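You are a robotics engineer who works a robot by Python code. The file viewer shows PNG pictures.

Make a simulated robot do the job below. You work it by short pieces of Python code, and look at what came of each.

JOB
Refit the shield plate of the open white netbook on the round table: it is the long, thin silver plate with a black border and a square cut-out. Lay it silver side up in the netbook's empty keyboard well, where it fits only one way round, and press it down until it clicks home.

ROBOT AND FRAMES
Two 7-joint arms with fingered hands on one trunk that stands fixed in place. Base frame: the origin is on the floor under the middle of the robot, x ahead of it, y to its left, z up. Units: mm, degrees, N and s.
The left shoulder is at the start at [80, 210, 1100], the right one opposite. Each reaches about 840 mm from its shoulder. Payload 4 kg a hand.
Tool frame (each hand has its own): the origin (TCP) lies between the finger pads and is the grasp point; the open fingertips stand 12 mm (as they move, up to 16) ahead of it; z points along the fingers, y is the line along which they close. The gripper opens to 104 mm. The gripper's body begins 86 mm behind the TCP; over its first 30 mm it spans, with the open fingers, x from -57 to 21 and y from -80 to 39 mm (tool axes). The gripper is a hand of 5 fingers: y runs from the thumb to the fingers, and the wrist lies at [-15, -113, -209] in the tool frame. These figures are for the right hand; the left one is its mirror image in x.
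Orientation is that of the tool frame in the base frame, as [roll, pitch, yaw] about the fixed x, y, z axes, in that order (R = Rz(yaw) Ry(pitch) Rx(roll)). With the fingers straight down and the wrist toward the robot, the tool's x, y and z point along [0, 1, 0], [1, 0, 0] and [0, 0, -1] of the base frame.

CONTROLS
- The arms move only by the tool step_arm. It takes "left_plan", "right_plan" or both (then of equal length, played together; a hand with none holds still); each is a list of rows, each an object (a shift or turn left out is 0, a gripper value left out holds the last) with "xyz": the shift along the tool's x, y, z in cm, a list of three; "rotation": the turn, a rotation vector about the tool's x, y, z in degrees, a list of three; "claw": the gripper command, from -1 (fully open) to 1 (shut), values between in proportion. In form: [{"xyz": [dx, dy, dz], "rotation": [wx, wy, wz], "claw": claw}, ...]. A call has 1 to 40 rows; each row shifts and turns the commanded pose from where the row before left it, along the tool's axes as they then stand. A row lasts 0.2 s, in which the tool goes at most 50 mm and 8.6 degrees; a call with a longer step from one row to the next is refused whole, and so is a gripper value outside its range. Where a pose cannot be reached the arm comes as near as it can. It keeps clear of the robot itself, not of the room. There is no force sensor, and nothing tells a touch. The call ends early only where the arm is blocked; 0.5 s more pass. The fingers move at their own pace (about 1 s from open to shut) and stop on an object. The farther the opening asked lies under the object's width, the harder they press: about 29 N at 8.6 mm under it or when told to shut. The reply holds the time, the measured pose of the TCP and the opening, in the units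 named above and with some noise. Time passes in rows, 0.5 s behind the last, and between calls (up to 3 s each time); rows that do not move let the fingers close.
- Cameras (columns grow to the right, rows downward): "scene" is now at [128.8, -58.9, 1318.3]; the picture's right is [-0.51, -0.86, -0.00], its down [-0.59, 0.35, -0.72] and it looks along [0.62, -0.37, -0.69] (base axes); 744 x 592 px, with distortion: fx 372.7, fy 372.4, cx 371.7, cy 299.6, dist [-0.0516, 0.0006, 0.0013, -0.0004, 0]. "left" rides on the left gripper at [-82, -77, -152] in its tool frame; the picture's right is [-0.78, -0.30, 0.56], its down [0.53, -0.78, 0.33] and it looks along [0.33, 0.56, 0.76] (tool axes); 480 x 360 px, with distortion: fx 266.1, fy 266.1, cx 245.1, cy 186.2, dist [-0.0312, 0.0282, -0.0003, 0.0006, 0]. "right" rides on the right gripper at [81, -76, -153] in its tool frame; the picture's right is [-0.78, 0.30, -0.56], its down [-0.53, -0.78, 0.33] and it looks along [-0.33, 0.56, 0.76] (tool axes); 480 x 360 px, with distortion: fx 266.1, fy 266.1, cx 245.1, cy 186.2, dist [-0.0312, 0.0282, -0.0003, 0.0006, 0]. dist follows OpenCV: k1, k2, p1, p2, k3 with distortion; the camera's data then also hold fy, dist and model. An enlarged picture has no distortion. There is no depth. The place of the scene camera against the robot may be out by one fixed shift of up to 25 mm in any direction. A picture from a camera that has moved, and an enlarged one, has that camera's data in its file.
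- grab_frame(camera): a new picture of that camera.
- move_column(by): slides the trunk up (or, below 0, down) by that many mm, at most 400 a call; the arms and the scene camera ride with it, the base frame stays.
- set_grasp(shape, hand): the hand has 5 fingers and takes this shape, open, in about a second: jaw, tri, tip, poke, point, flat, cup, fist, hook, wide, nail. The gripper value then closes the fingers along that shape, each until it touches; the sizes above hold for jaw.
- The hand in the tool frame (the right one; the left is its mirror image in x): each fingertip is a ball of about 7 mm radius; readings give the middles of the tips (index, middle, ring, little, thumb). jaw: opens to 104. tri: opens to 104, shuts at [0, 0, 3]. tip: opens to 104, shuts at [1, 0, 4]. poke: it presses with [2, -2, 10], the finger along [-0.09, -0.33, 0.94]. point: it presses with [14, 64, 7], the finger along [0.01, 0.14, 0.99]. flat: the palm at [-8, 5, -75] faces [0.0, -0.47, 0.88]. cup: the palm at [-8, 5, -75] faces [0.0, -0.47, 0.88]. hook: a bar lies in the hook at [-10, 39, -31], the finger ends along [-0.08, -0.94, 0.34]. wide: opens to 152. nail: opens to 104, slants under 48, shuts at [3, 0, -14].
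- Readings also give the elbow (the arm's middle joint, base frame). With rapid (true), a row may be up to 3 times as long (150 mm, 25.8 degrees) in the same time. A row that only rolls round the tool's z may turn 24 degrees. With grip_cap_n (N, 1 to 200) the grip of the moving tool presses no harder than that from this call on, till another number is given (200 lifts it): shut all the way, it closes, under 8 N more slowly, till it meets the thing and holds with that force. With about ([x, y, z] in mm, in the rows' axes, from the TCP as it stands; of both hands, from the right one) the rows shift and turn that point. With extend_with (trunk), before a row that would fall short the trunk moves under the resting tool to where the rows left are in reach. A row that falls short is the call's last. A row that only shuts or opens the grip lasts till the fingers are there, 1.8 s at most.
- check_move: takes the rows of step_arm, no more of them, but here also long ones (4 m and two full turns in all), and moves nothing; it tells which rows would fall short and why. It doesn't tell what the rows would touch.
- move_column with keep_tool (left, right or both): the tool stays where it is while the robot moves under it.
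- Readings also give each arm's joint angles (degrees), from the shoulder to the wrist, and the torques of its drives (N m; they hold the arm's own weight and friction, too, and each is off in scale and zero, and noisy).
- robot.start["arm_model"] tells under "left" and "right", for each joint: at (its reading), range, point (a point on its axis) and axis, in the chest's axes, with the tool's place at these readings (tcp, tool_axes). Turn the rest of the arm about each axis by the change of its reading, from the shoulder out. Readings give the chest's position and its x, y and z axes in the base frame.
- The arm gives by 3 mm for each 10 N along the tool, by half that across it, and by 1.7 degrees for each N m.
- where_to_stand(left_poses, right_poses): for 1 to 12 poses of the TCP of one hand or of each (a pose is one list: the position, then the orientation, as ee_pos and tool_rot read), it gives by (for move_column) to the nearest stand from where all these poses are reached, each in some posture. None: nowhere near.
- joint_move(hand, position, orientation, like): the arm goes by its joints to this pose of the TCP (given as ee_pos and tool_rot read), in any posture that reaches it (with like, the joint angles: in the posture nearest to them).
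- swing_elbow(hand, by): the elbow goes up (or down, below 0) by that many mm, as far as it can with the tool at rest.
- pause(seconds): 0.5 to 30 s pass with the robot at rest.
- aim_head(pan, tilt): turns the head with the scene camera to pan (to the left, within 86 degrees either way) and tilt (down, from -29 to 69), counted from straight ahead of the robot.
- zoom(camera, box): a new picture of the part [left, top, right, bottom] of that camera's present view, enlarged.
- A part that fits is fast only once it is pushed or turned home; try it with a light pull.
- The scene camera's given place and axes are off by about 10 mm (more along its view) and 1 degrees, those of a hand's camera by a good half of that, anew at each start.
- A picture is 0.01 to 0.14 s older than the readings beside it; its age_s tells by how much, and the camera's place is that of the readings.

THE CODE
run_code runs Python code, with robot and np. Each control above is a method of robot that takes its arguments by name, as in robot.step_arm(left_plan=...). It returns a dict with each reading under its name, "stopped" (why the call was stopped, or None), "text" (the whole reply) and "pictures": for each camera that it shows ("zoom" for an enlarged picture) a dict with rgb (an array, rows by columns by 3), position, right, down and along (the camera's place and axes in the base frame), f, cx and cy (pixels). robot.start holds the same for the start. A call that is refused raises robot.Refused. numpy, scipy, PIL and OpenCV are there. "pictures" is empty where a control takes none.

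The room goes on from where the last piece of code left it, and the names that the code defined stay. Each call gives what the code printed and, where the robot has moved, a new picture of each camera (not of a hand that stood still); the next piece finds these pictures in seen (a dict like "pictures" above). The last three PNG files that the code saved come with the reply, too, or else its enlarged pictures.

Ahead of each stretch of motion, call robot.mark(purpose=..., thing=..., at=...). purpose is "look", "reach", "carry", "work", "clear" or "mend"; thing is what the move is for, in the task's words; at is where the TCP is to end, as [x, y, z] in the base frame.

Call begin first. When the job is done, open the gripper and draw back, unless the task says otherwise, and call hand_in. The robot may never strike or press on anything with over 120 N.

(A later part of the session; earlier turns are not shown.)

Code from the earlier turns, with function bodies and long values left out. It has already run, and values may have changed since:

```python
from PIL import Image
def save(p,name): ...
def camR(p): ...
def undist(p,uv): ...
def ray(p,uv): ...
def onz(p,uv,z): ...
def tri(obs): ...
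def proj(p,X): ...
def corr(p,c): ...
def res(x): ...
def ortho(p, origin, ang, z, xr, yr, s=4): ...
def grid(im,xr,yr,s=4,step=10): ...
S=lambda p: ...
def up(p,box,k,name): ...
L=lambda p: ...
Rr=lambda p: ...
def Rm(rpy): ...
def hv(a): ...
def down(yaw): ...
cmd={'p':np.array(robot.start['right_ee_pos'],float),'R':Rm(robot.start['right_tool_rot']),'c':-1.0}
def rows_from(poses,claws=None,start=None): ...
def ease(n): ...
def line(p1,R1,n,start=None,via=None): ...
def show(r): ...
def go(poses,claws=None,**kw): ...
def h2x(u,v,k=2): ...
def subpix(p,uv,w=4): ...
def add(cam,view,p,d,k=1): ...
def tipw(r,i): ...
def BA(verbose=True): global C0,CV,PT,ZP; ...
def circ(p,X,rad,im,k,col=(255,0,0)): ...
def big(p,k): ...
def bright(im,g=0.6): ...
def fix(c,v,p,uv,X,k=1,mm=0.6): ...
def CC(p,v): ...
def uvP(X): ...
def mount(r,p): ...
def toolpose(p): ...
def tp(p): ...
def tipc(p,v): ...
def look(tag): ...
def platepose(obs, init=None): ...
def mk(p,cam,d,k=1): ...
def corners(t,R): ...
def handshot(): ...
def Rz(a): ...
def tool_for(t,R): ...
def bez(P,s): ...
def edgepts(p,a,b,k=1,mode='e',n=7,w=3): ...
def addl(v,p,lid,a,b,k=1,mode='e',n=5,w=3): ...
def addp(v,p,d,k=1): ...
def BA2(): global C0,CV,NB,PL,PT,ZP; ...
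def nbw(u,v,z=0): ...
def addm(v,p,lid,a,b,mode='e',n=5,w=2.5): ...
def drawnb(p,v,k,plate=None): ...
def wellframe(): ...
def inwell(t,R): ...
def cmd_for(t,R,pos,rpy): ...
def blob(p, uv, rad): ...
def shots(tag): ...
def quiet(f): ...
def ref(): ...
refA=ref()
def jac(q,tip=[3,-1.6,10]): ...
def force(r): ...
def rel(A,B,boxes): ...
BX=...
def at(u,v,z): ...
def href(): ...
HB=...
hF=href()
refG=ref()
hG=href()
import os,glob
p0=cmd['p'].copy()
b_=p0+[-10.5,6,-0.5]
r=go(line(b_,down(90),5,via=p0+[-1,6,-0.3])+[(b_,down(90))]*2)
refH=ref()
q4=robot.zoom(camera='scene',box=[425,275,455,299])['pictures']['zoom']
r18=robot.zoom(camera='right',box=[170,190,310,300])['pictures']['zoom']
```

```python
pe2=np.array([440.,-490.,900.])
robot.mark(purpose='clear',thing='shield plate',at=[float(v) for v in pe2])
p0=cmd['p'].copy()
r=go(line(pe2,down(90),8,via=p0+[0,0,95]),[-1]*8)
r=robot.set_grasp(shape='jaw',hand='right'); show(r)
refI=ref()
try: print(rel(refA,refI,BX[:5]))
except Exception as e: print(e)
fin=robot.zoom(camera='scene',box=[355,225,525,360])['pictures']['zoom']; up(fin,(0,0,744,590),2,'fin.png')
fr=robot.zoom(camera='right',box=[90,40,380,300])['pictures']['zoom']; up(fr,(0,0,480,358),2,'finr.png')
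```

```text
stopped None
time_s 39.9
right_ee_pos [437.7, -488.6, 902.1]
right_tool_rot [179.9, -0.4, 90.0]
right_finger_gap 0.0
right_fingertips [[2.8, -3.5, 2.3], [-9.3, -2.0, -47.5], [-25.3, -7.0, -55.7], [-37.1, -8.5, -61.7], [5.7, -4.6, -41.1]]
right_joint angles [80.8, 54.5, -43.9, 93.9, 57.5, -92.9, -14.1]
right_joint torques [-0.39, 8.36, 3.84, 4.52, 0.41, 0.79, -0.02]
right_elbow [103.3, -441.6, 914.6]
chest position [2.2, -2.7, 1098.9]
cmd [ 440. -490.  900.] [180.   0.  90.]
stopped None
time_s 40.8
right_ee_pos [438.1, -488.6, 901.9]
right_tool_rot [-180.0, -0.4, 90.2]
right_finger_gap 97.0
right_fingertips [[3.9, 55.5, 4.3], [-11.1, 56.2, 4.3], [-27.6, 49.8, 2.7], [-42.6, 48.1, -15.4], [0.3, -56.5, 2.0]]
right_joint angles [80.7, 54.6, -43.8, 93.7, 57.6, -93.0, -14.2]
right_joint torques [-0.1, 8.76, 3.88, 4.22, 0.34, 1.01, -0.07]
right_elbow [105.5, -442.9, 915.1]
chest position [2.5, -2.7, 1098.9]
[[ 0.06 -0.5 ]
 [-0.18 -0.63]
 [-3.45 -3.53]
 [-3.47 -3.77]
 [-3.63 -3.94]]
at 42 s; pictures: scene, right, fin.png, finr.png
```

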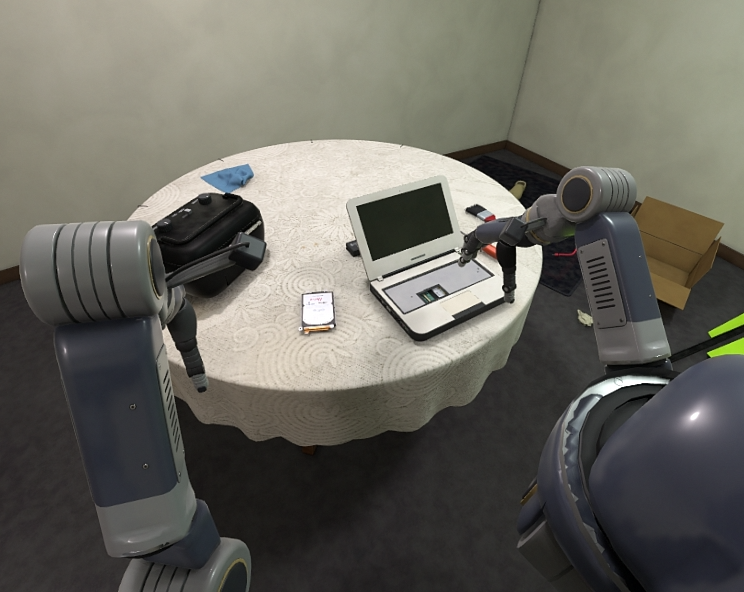

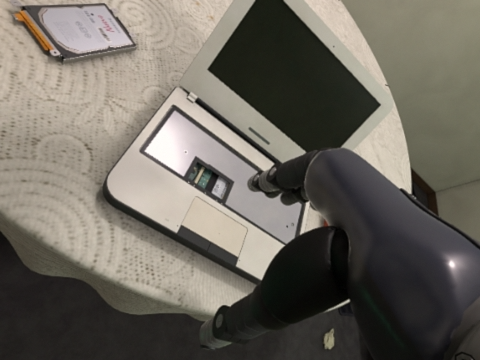

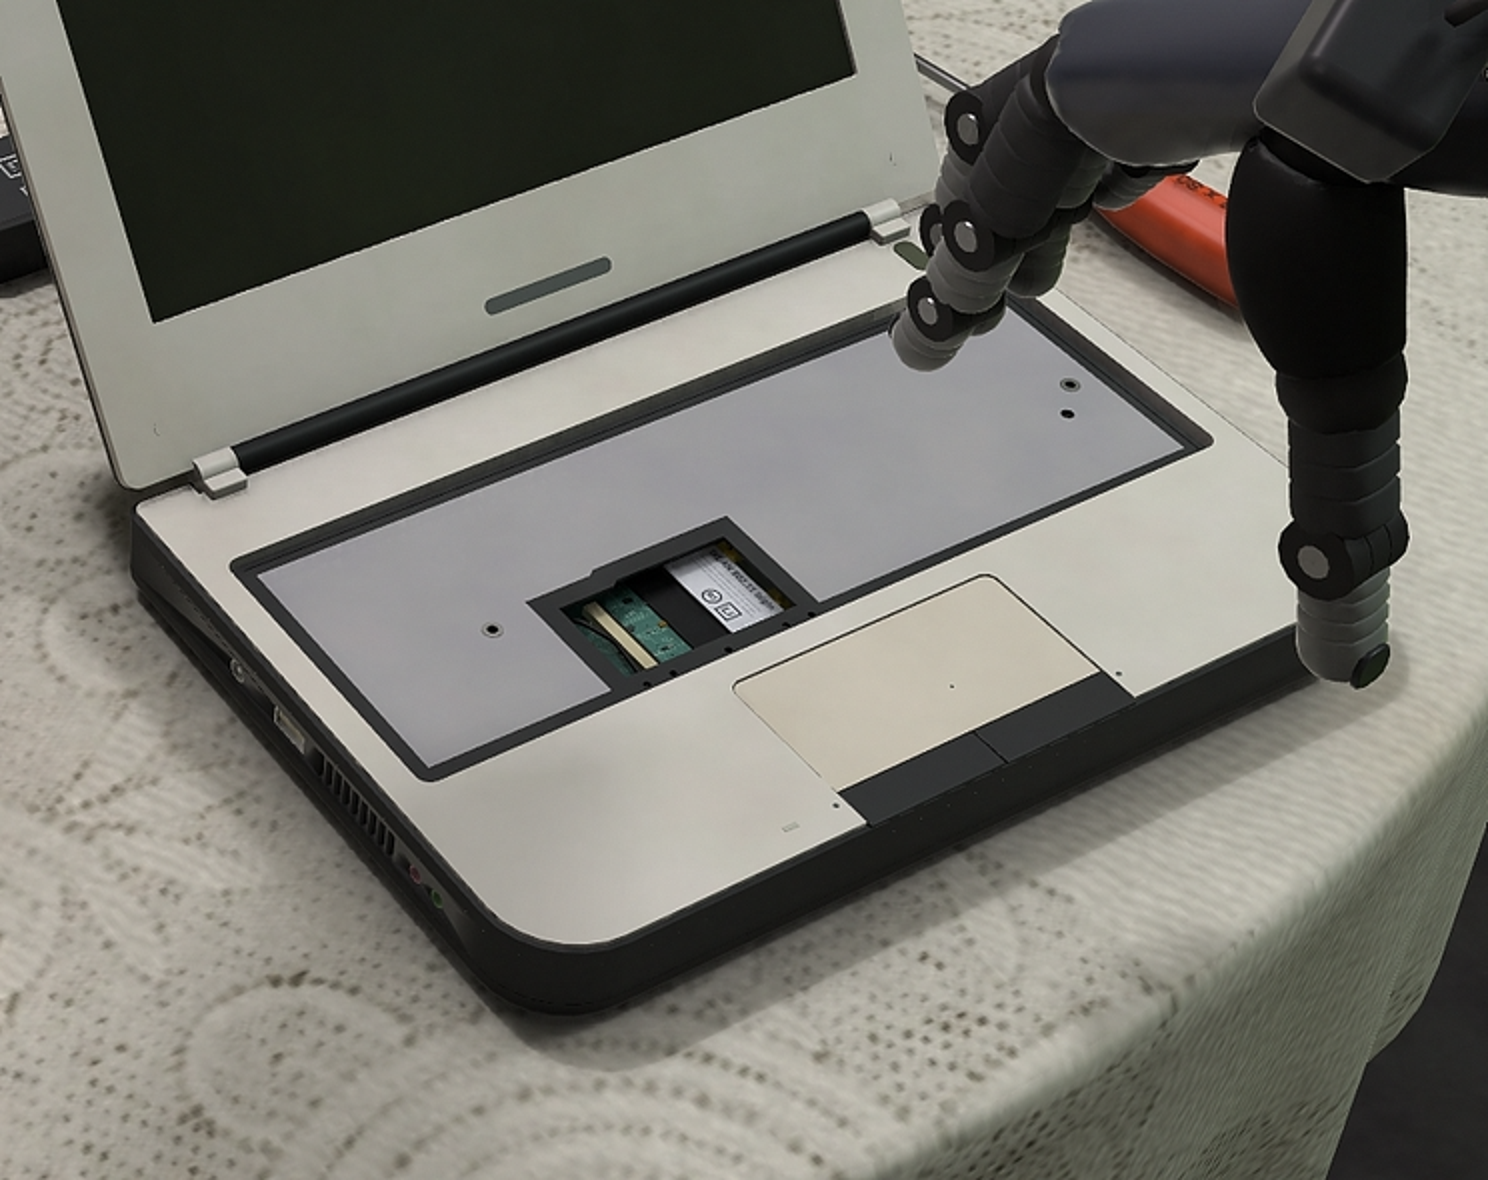

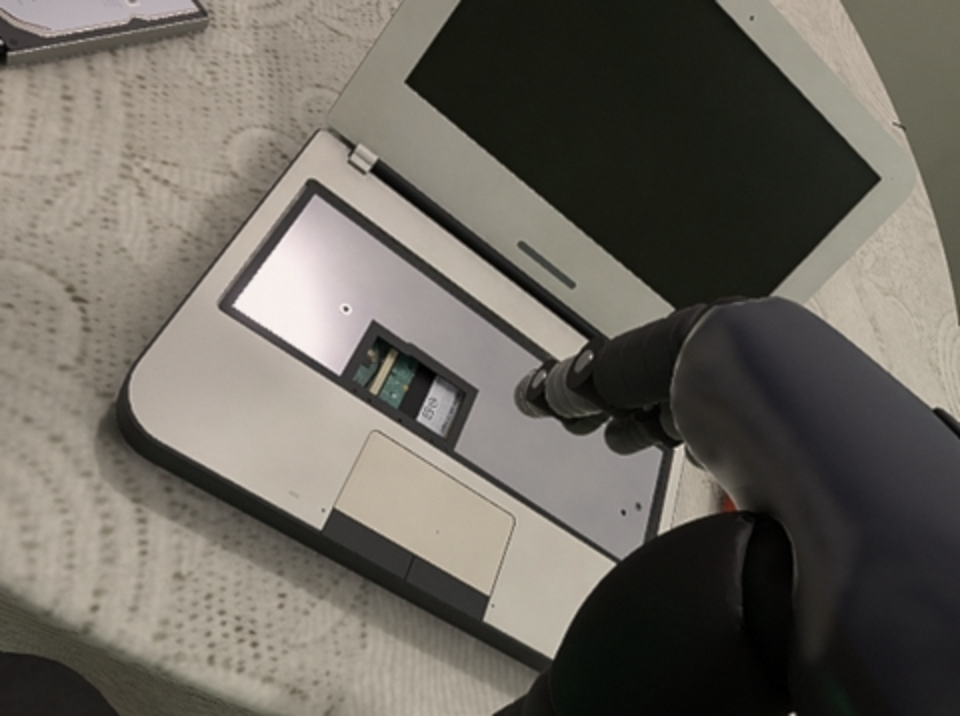

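Request:
hand_in()

```text
Handed in.
```

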